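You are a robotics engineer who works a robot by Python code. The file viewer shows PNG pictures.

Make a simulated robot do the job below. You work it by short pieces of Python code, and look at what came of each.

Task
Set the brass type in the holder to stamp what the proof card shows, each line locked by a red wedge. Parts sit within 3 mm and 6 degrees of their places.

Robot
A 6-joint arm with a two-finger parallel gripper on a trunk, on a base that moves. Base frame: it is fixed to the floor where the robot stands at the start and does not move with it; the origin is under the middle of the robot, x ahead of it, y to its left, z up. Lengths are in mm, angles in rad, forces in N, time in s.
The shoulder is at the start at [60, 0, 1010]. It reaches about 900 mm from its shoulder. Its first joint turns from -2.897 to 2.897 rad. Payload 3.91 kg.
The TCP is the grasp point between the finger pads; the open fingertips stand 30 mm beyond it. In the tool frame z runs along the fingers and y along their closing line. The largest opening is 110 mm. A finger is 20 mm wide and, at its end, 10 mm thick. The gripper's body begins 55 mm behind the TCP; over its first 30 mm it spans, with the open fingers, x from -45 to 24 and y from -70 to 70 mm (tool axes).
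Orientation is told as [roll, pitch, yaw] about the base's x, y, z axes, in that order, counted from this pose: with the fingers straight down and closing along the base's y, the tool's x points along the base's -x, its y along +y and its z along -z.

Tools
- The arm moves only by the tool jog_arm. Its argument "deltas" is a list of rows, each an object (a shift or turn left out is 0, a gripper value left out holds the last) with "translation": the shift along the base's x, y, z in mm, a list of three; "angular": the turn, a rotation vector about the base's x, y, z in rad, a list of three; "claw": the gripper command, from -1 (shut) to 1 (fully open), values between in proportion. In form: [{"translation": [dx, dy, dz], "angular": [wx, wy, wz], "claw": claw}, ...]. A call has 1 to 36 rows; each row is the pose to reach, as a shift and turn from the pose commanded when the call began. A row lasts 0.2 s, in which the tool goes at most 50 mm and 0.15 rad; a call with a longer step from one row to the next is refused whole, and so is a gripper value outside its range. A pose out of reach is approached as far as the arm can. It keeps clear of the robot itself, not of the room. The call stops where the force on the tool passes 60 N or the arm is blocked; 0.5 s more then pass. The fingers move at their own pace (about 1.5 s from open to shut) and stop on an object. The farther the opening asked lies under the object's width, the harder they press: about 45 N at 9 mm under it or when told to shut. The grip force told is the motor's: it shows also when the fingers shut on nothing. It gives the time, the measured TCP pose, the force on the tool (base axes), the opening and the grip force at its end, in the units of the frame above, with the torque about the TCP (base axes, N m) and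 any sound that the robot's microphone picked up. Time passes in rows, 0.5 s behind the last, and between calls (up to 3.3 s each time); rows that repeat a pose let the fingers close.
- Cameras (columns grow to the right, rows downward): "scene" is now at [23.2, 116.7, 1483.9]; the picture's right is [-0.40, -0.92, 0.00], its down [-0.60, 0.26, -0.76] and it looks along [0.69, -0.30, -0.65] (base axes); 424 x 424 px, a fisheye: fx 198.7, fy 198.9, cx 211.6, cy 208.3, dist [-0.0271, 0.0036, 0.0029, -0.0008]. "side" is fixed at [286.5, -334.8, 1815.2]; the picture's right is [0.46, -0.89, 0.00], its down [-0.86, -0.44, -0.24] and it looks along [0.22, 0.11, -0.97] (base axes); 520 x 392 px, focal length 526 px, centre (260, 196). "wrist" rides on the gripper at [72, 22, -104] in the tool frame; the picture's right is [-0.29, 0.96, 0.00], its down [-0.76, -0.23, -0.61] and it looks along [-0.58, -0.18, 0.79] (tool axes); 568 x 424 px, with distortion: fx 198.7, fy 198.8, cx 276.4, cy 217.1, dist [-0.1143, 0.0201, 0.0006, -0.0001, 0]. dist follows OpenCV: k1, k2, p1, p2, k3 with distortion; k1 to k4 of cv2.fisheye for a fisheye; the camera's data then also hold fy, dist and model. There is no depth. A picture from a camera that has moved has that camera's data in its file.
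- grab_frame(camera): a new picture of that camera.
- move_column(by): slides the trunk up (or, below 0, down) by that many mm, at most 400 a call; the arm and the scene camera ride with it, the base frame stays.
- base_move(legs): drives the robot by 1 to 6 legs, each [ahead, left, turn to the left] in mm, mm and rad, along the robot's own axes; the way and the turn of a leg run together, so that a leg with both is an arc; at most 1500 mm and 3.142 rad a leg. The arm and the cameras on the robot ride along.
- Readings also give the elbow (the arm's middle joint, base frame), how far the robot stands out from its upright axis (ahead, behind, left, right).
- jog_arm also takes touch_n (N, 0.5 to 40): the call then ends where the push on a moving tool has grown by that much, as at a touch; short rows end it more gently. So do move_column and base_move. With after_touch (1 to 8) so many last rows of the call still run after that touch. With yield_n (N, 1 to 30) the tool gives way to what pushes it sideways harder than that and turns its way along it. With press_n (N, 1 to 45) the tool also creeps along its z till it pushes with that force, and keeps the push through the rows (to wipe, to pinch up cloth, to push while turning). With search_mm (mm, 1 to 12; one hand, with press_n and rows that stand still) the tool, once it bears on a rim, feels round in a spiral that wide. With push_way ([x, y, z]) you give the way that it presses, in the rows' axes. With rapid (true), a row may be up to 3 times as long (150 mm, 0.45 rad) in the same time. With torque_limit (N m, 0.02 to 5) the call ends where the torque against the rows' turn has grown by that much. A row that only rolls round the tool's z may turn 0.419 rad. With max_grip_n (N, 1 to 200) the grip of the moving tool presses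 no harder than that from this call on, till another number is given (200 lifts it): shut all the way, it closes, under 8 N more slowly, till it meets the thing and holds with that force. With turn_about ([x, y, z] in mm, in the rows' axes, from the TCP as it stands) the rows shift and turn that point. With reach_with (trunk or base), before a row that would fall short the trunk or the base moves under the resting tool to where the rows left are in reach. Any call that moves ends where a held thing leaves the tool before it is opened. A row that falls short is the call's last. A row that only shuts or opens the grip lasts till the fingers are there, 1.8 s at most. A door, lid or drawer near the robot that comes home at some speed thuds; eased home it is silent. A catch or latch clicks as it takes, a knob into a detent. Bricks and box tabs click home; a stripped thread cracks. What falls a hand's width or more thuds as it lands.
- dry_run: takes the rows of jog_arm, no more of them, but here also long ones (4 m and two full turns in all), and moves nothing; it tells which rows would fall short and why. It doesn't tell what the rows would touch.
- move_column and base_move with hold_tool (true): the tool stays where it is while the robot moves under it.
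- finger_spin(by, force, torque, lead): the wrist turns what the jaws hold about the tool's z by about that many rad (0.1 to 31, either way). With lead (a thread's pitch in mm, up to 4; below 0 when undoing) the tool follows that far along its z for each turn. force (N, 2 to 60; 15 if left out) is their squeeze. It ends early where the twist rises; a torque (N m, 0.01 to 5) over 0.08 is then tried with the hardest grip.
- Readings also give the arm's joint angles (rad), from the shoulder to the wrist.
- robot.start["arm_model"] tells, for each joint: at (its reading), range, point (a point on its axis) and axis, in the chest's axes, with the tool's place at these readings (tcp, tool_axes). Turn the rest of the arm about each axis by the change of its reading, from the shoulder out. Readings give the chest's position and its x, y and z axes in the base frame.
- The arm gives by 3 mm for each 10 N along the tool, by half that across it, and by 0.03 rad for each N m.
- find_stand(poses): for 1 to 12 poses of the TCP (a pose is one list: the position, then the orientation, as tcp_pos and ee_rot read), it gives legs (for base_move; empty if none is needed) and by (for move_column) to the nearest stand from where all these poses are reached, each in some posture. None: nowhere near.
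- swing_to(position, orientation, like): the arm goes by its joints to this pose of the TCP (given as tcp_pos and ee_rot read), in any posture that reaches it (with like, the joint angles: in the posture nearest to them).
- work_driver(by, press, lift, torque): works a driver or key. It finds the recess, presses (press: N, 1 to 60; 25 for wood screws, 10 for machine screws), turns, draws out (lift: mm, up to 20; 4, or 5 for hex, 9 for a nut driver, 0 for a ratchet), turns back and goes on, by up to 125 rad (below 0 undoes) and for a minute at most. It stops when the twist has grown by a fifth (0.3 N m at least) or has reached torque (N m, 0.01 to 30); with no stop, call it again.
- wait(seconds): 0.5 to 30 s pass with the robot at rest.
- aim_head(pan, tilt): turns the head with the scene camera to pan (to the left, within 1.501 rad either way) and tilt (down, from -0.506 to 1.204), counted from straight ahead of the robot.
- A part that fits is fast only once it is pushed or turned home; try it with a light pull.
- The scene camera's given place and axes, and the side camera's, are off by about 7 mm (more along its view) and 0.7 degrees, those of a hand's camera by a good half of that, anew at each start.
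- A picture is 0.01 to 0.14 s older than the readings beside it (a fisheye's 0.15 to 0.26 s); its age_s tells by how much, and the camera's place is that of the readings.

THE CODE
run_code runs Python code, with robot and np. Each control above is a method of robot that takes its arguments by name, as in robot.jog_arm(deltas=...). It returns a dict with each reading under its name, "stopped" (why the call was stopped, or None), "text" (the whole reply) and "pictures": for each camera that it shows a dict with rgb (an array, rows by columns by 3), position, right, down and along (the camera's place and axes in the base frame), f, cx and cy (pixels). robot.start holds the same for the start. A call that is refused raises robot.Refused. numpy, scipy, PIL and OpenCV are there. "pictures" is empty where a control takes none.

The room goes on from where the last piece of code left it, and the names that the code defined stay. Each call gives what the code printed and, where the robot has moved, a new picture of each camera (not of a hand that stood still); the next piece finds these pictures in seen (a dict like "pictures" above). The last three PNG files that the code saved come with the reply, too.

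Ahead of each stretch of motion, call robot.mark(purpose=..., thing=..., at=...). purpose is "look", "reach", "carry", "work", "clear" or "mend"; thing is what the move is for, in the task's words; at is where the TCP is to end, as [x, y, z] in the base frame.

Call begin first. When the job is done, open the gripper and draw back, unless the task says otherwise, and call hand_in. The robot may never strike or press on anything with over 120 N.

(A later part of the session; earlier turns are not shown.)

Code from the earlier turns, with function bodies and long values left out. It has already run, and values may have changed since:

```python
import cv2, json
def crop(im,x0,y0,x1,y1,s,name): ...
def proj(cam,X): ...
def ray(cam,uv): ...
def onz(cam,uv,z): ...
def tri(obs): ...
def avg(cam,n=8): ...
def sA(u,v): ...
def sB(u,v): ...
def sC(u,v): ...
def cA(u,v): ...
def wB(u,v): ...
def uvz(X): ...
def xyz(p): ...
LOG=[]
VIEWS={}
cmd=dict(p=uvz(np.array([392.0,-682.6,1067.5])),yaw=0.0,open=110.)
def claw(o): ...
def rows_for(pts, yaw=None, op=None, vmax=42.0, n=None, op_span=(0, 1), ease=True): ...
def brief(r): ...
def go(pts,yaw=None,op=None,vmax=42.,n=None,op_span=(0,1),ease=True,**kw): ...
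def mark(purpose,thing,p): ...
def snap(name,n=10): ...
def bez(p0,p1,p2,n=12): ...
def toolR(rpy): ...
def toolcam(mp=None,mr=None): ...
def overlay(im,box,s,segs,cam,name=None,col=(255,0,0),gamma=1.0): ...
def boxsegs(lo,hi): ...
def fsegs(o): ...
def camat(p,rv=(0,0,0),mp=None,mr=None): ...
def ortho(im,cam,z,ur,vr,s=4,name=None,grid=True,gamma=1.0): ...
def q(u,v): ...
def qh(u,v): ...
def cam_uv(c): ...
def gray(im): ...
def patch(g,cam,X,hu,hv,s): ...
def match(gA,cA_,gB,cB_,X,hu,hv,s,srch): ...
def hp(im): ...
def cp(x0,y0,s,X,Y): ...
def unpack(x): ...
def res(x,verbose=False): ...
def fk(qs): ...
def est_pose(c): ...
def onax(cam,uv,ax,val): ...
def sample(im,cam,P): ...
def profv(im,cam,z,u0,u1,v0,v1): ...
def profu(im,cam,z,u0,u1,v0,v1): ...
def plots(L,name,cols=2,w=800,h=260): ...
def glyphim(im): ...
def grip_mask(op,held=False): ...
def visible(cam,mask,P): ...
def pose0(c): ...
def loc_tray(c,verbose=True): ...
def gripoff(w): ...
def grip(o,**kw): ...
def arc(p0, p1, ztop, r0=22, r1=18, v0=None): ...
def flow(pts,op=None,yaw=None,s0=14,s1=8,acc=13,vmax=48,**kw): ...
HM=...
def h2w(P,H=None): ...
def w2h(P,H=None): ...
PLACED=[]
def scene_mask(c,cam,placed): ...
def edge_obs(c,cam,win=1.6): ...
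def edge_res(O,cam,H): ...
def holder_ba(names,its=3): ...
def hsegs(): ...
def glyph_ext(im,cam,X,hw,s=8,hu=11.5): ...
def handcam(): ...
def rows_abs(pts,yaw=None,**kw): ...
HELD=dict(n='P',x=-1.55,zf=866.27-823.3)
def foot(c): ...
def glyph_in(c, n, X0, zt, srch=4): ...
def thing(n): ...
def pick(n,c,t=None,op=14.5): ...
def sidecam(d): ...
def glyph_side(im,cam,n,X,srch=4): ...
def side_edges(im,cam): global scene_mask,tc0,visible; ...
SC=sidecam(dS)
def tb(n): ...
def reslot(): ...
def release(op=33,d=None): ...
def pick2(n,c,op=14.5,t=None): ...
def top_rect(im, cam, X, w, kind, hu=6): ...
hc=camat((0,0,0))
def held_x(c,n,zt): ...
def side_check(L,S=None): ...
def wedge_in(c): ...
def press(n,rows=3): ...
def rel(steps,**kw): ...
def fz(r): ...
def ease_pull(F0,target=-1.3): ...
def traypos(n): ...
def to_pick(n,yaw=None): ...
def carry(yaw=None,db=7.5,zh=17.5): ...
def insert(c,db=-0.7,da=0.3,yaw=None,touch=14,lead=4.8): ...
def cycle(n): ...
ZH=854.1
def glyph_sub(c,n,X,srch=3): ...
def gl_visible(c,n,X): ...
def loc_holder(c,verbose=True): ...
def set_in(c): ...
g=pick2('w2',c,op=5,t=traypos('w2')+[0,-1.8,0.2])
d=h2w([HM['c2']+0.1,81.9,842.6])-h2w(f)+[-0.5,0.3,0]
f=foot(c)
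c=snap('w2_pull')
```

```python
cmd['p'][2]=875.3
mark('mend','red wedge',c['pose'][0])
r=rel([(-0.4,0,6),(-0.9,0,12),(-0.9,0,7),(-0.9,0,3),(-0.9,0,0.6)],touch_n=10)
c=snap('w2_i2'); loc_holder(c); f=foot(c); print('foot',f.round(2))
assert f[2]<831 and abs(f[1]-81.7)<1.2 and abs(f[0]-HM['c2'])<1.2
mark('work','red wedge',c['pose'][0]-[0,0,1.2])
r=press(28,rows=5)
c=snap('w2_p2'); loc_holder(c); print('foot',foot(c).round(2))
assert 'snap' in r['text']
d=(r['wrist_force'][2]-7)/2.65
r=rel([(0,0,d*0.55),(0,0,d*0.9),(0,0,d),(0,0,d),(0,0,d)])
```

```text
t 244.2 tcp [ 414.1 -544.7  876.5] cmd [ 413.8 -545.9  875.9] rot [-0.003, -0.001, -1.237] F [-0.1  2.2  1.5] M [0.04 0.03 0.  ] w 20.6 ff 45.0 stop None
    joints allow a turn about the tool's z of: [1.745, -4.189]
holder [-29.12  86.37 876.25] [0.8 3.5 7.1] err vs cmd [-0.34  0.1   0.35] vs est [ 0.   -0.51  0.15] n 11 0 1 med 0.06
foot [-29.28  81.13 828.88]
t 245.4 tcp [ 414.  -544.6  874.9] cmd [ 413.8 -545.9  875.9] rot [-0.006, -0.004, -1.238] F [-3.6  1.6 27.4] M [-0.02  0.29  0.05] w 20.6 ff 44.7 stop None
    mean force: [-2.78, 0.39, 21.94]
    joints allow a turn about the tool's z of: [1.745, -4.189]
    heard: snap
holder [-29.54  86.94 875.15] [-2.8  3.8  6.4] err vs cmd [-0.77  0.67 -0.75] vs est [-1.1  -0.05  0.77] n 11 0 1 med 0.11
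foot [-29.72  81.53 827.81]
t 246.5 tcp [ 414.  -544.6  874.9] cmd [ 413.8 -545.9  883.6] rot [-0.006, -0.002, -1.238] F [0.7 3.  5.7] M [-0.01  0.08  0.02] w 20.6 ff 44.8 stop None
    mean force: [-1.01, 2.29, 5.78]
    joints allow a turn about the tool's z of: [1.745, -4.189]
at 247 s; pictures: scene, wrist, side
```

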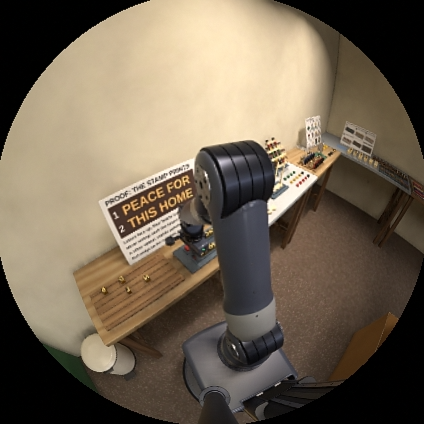

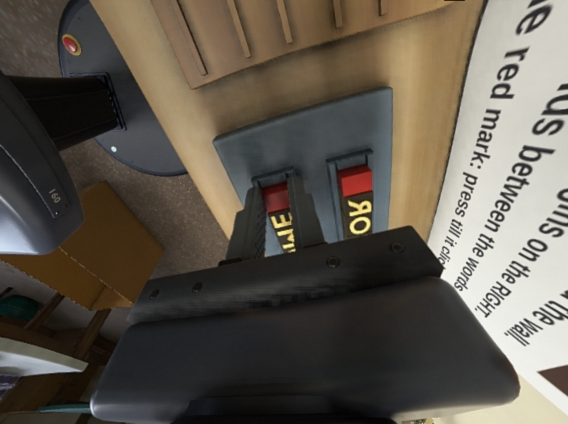

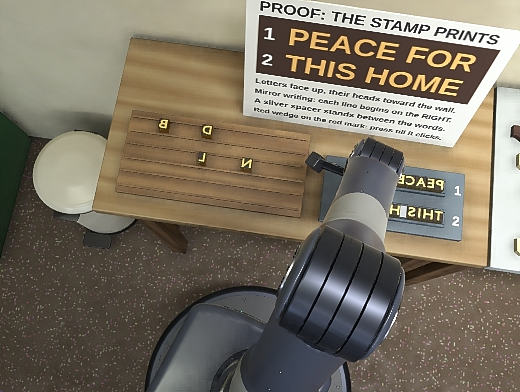

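```python
def meanF(r):
    for l in r['text'].split('\n'):
        if l.startswith('mean force'): return uvz(json.loads(l.split(':')[1]))
    return uvz(r['wrist_force'])
r=rel([(0,0.3,0.5),(0,0.45,1.1),(0,0.45,1.1),(0,0.45,1.1)]); F=meanF(r); print(F.round(2))
for i in range(3):
    if 'pop' in r['text'] or F[2]<-0.8: break
    lat=np.clip(F[:2]*0.13,-0.3,0.3); dz=min((F[2]+1.3)/3.0,1.5) if np.hypot(*F[:2])<1.8 else 0.3
    s_=(lat[0],lat[1],dz)
    r=rel([(lat[0],lat[1],dz*0.4),(lat[0],lat[1],dz*0.8),s_,s_,s_]); F=meanF(r); print(F.round(2))
c=snap('w2_pull2'); loc_holder(c); print('foot',foot(c).round(2))
```

```text
t 247.4 tcp [ 414.  -544.6  874.9] cmd [ 413.8 -545.4  884.7] rot [-0.006, -0.004, -1.238] F [-1.7  0.3  6.2] M [-0.07  0.1   0.  ] w 20.6 ff 44.9 stop None
    mean force: [-1.18, -0.5, 6.49]
    joints allow a turn about the tool's z of: [1.745, -4.189]
[-1.28 -0.09  6.49]
t 248.5 tcp [ 414.  -544.6  874.9] cmd [ 413.6 -545.4  886.2] rot [-0.006, -0.004, -1.238] F [ 1.3 -2.8  0.7] M [-0.1  -0.04  0.  ] w 20.6 ff 45.3 stop None
    mean force: [1.58, -2.42, 0.86]
    joints allow a turn about the tool's z of: [1.745, -4.189]
[ 0.72 -2.8   0.86]
t 249.6 tcp [ 414.1 -544.6  874.9] cmd [ 413.7 -545.7  886.5] rot [-0.007, -0.002, -1.236] F [-2.4 -0.6  0.3] M [-0.08  0.09 -0.02] w 20.6 ff 45.1 stop None
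    mean force: [-1.61, -1.48, 0.66]
    joints allow a turn about the tool's z of: [1.745, -4.189]
[-2.   -0.88  0.66]
t 250.7 tcp [ 414.  -544.6  874.9] cmd [ 413.4 -545.9  886.8] rot [-0.004, -0.003, -1.235] F [1.7 1.1 0.9] M [-0.06  0.01  0.02] w 20.6 ff 44.4 stop None
    mean force: [1.84, 0.76, 0.89]
    joints allow a turn about the tool's z of: [1.745, -4.189]
[1.99 0.13 0.89]
holder [-29.59  86.98 875.26] [-1.5  3.3  6.3] err vs cmd [ -0.49   0.69 -11.53] vs est [-0.15 -0.03  0.69] n 11 0 1 med 0.09
foot [-29.74  81.63 827.91]
at 251 s; pictures: scene, wrist, side
```

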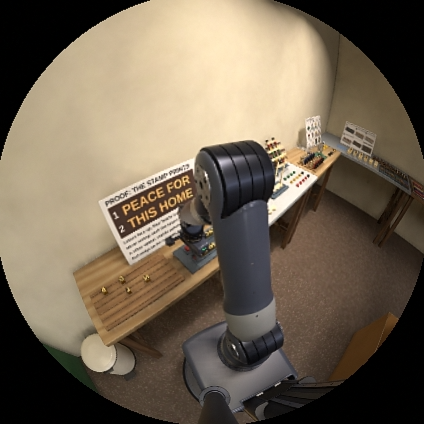

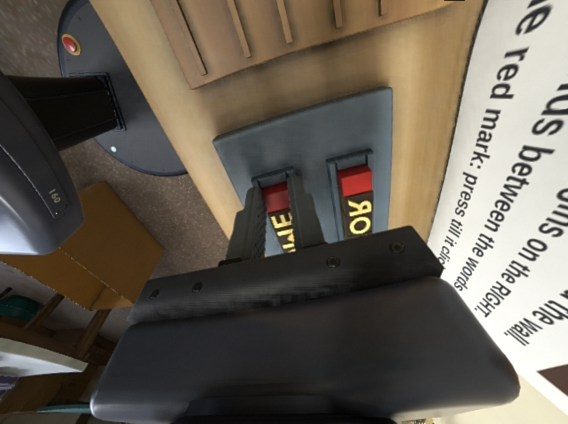

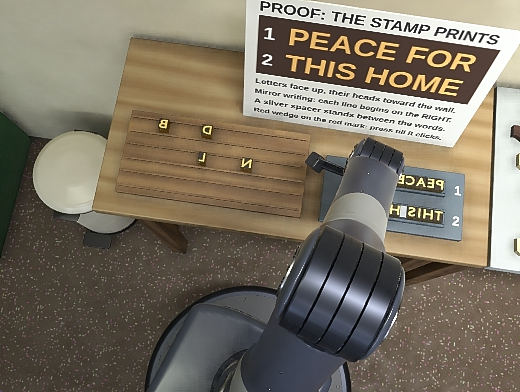

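```python
r=rel([(0.1,0,0.35),(0.12,0,0.7),(0.12,0,0.7),(0.12,0,0.7)]); F=meanF(r); print(F.round(2))
c=snap('w2_pull3'); loc_holder(c); print('foot',foot(c).round(2))
```

```text
t 251.6 tcp [ 414.  -544.7  874.9] cmd [ 413.6 -545.9  887.5] rot [-0.006, -0.002, -1.235] F [ 1.1  2.  -1.2] M [-0.05  0.03 -0.02] w 20.6 ff 45.1 stop None
    mean force: [0.5, 2.2, -1.71]
    joints allow a turn about the tool's z of: [1.745, -4.189]
[ 1.18  1.92 -1.71]
holder [-29.61  86.9  875.21] [-0.1  2.9  6.7] err vs cmd [ -0.62   0.61 -12.29] vs est [-0.07 -0.04  0.22] n 11 0 1 med 0.12
foot [-29.74  81.62 827.85]
at 252 s; pictures: scene, wrist, side
```

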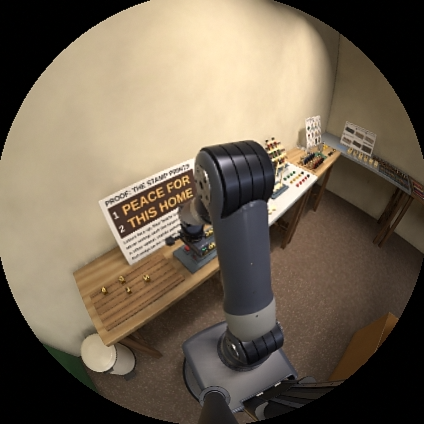

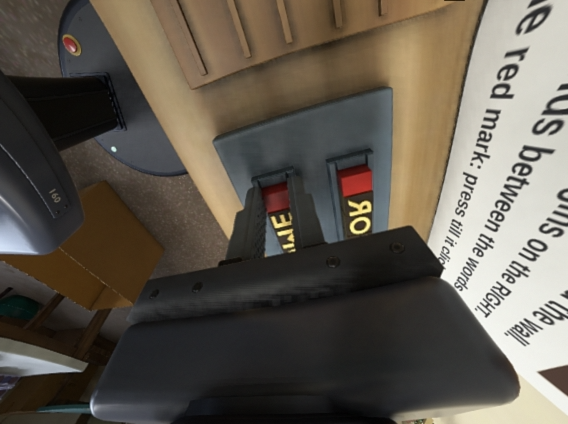

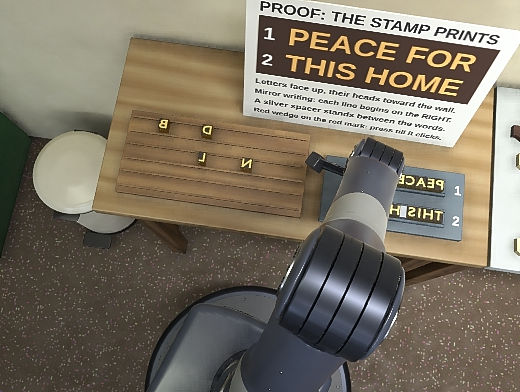

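```python
cmd['p'][2]=876.4
mark('clear','red wedge',(385,-430,985))
r=rel([(0,0,-0.8),(0,0,-0.8,33)])
c=snap('w2_r'); PLACED.append(('2',81.6,15.5,850)); loc_holder(c)
assert 'pop' not in r['text']
p0=cmd['p'].copy()
r=go([p0+[0,0,25]]+bez(p0+[0,0,25],p0+[0,0,95],(385,-430,985)),op=110,op_span=(0.3,1),n=8)
c=snap('end'); loc_holder(c)
S5=avg('side'); side_check('1',S5); side_check('2',S5)
ortho(S5['rgb'],SC,ZH,(385,505),(-750,-520),6,'a.png')
overlay(VIEWS['w2_r']['rgb'],(190,90,410,260),6,[],c['cam'],'b.png',gamma=0.6)
crop(S5['rgb'],105,0,520,250,3,'c.png')
print([ (cm_['p'].round(0).tolist(),l) for cm_,rd in LOG for l in rd['text'].split('\n') if l.startswith('heard')])
```

```text
t 252.3 tcp [ 414.1 -545.5  874.1] cmd [ 413.6 -545.9  875.6] rot [0.0, 0.004, -1.236] F [-0.4  0.9  0.6] M [-0.01  0.   -0.01] w 32.6 ff 0.1 stop None
    joints allow a turn about the tool's z of: [1.745, -4.189]
holder [-29.9  84.2 874.9] [ 5.6 -2.   5.1] err vs cmd [-0.9  -2.09 -0.7 ] vs est [ 0.12 -1.84  0.3 ] n 13 2 1 med 0.21
t 254.7 tcp [ 384.2 -427.7  983.6] cmd [ 385. -430.  985.] rot [0.0, -0.003, -1.236] F [0.  0.  0.4] M [ 0.03 -0.02  0.01] w 109.7 ff 0.0 stop None
    joints allow a turn about the tool's z of: [1.396, -4.538]
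holder [-57.15 204.67 984.23] [-2.  -3.9  7.1] err vs cmd [-0.22  2.38 -0.77] vs est [ 0.3  -0.25  0.08] n 5 0 1 med 0.18
P [  0.48 -79.19] slot -78.6 0.93
E1 [  0.55 -62.86] slot -62.0 0.93
A [  0.36 -44.81] slot -43.5 0.96
C [  0.23 -24.4 ] slot -23.1 0.96
E2 [ 0.36 -6.64] slot -5.3 0.93
F [-0.08 21.75] slot 22.3 0.88
O1 [ 0.11 40.91] slot 41.4 0.93
R [ 0.65 61.09] slot 61.8 0.94
T [  0.02 -81.03] slot -80.4 0.94
H1 [  0.26 -62.06] slot -60.9 0.95
I [  0.04 -45.75] slot -44.3 0.92
S [  0.45 -31.57] slot -30.7 0.94
H2 [-0.37 -0.14] slot 0.0 0.89
O2 [ 0.41 20.91] slot 21.6 0.95
M [-0.04 44.01] slot 44.9 0.94
E3 [-0.26 64.94] slot 64.8 0.94
[([473.0, -546.0, 865.0], 'heard: snap'), ([473.0, -546.0, 878.0], 'heard: pop'), ([473.0, -546.0, 876.0], 'heard: snap'), ([473.0, -546.0, 878.0], 'heard: pop'), ([474.0, -546.0, 876.0], 'heard: snap'), ([415.0, -546.0, 876.0], 'heard: snap'), ([415.0, -546.0, 875.0], 'heard: pop'), ([414.0, -546.0, 876.0], 'heard: snap')]
at 255 s; pictures: scene, wrist, side, a.png, b.png, c.png
```

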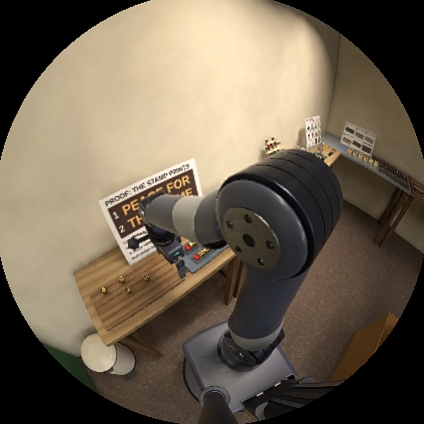

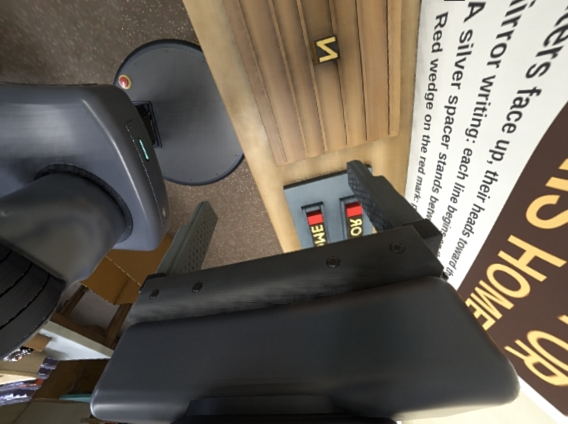

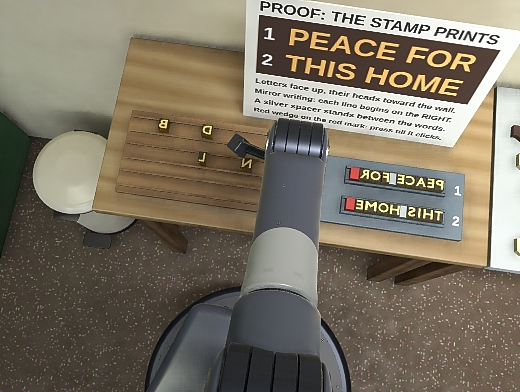

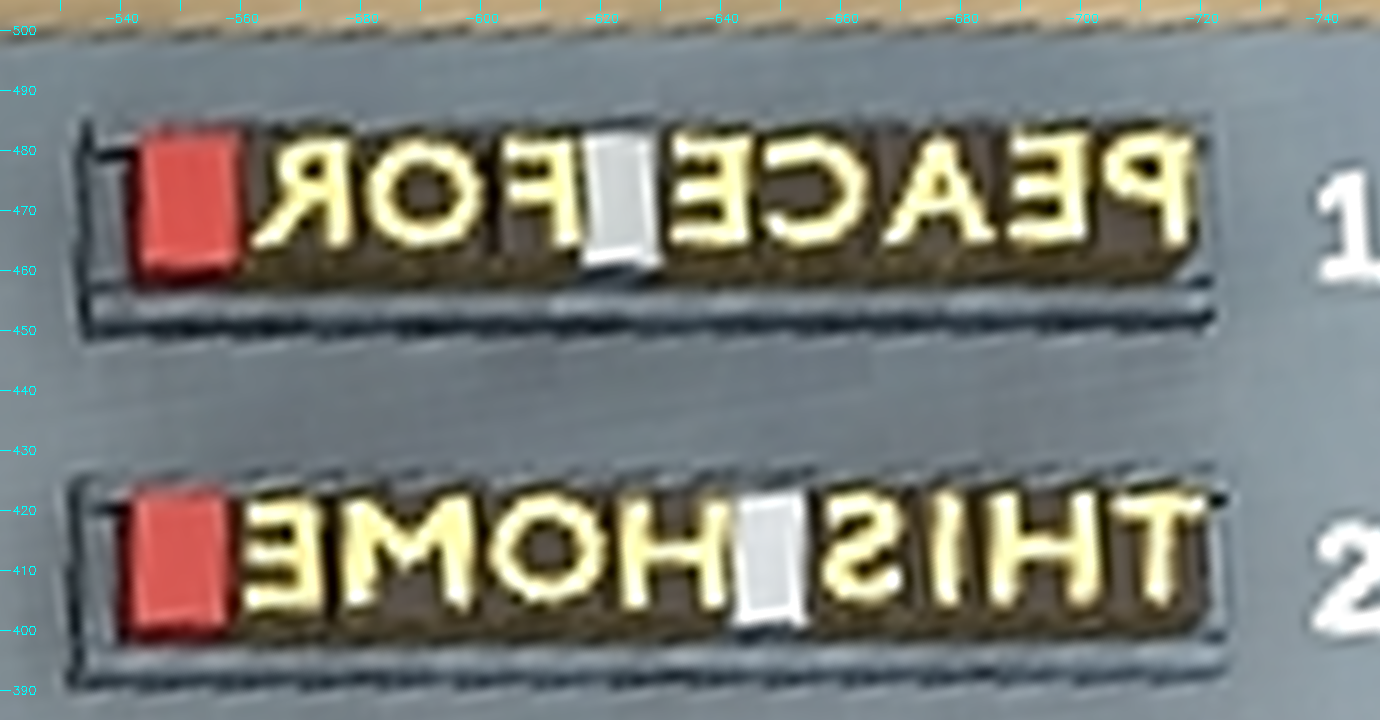

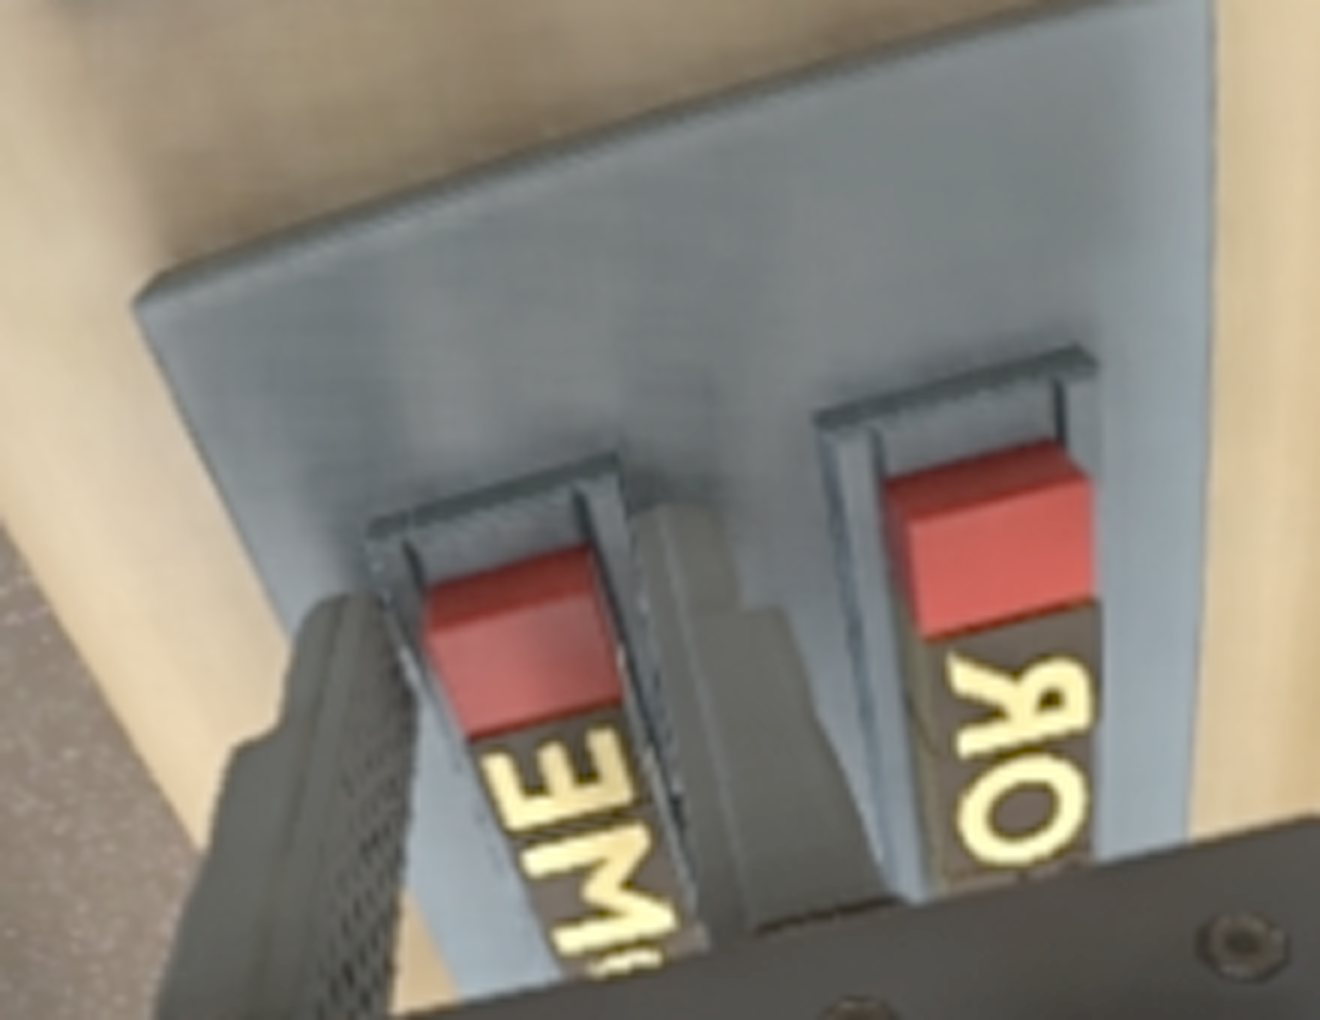

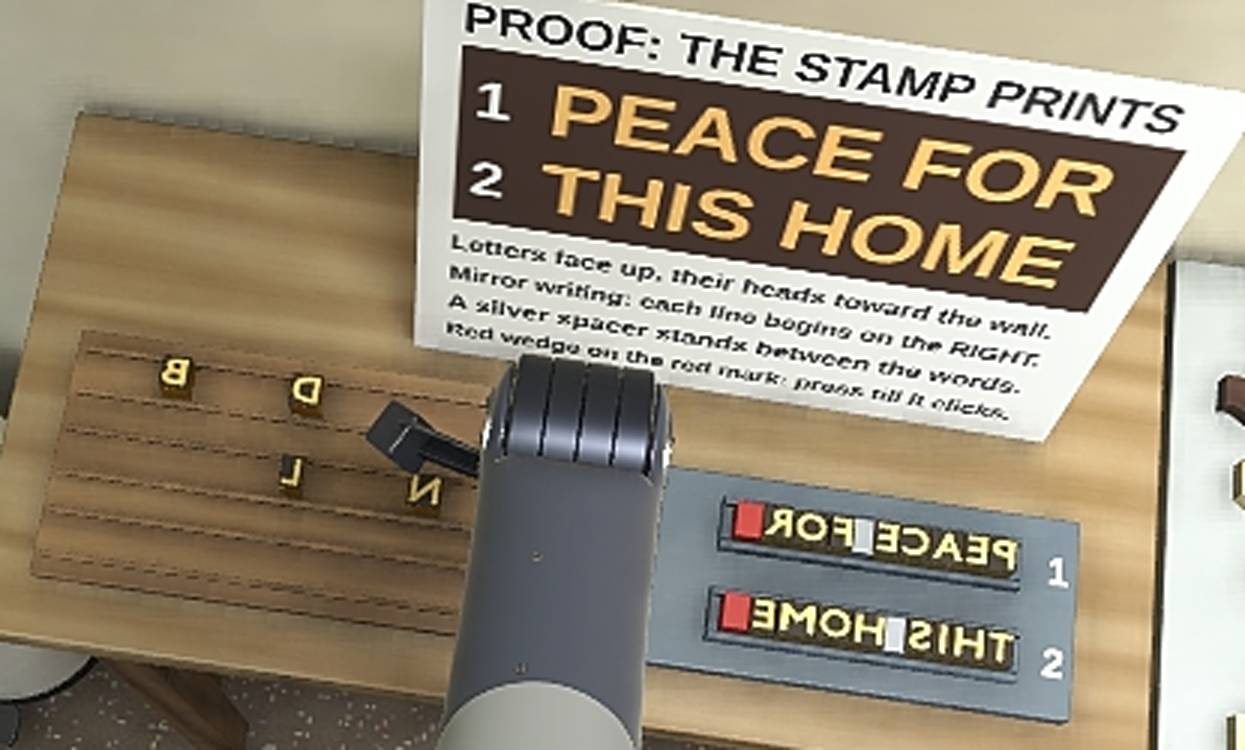

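Request:
hand_in()

```text
Handed in.
```

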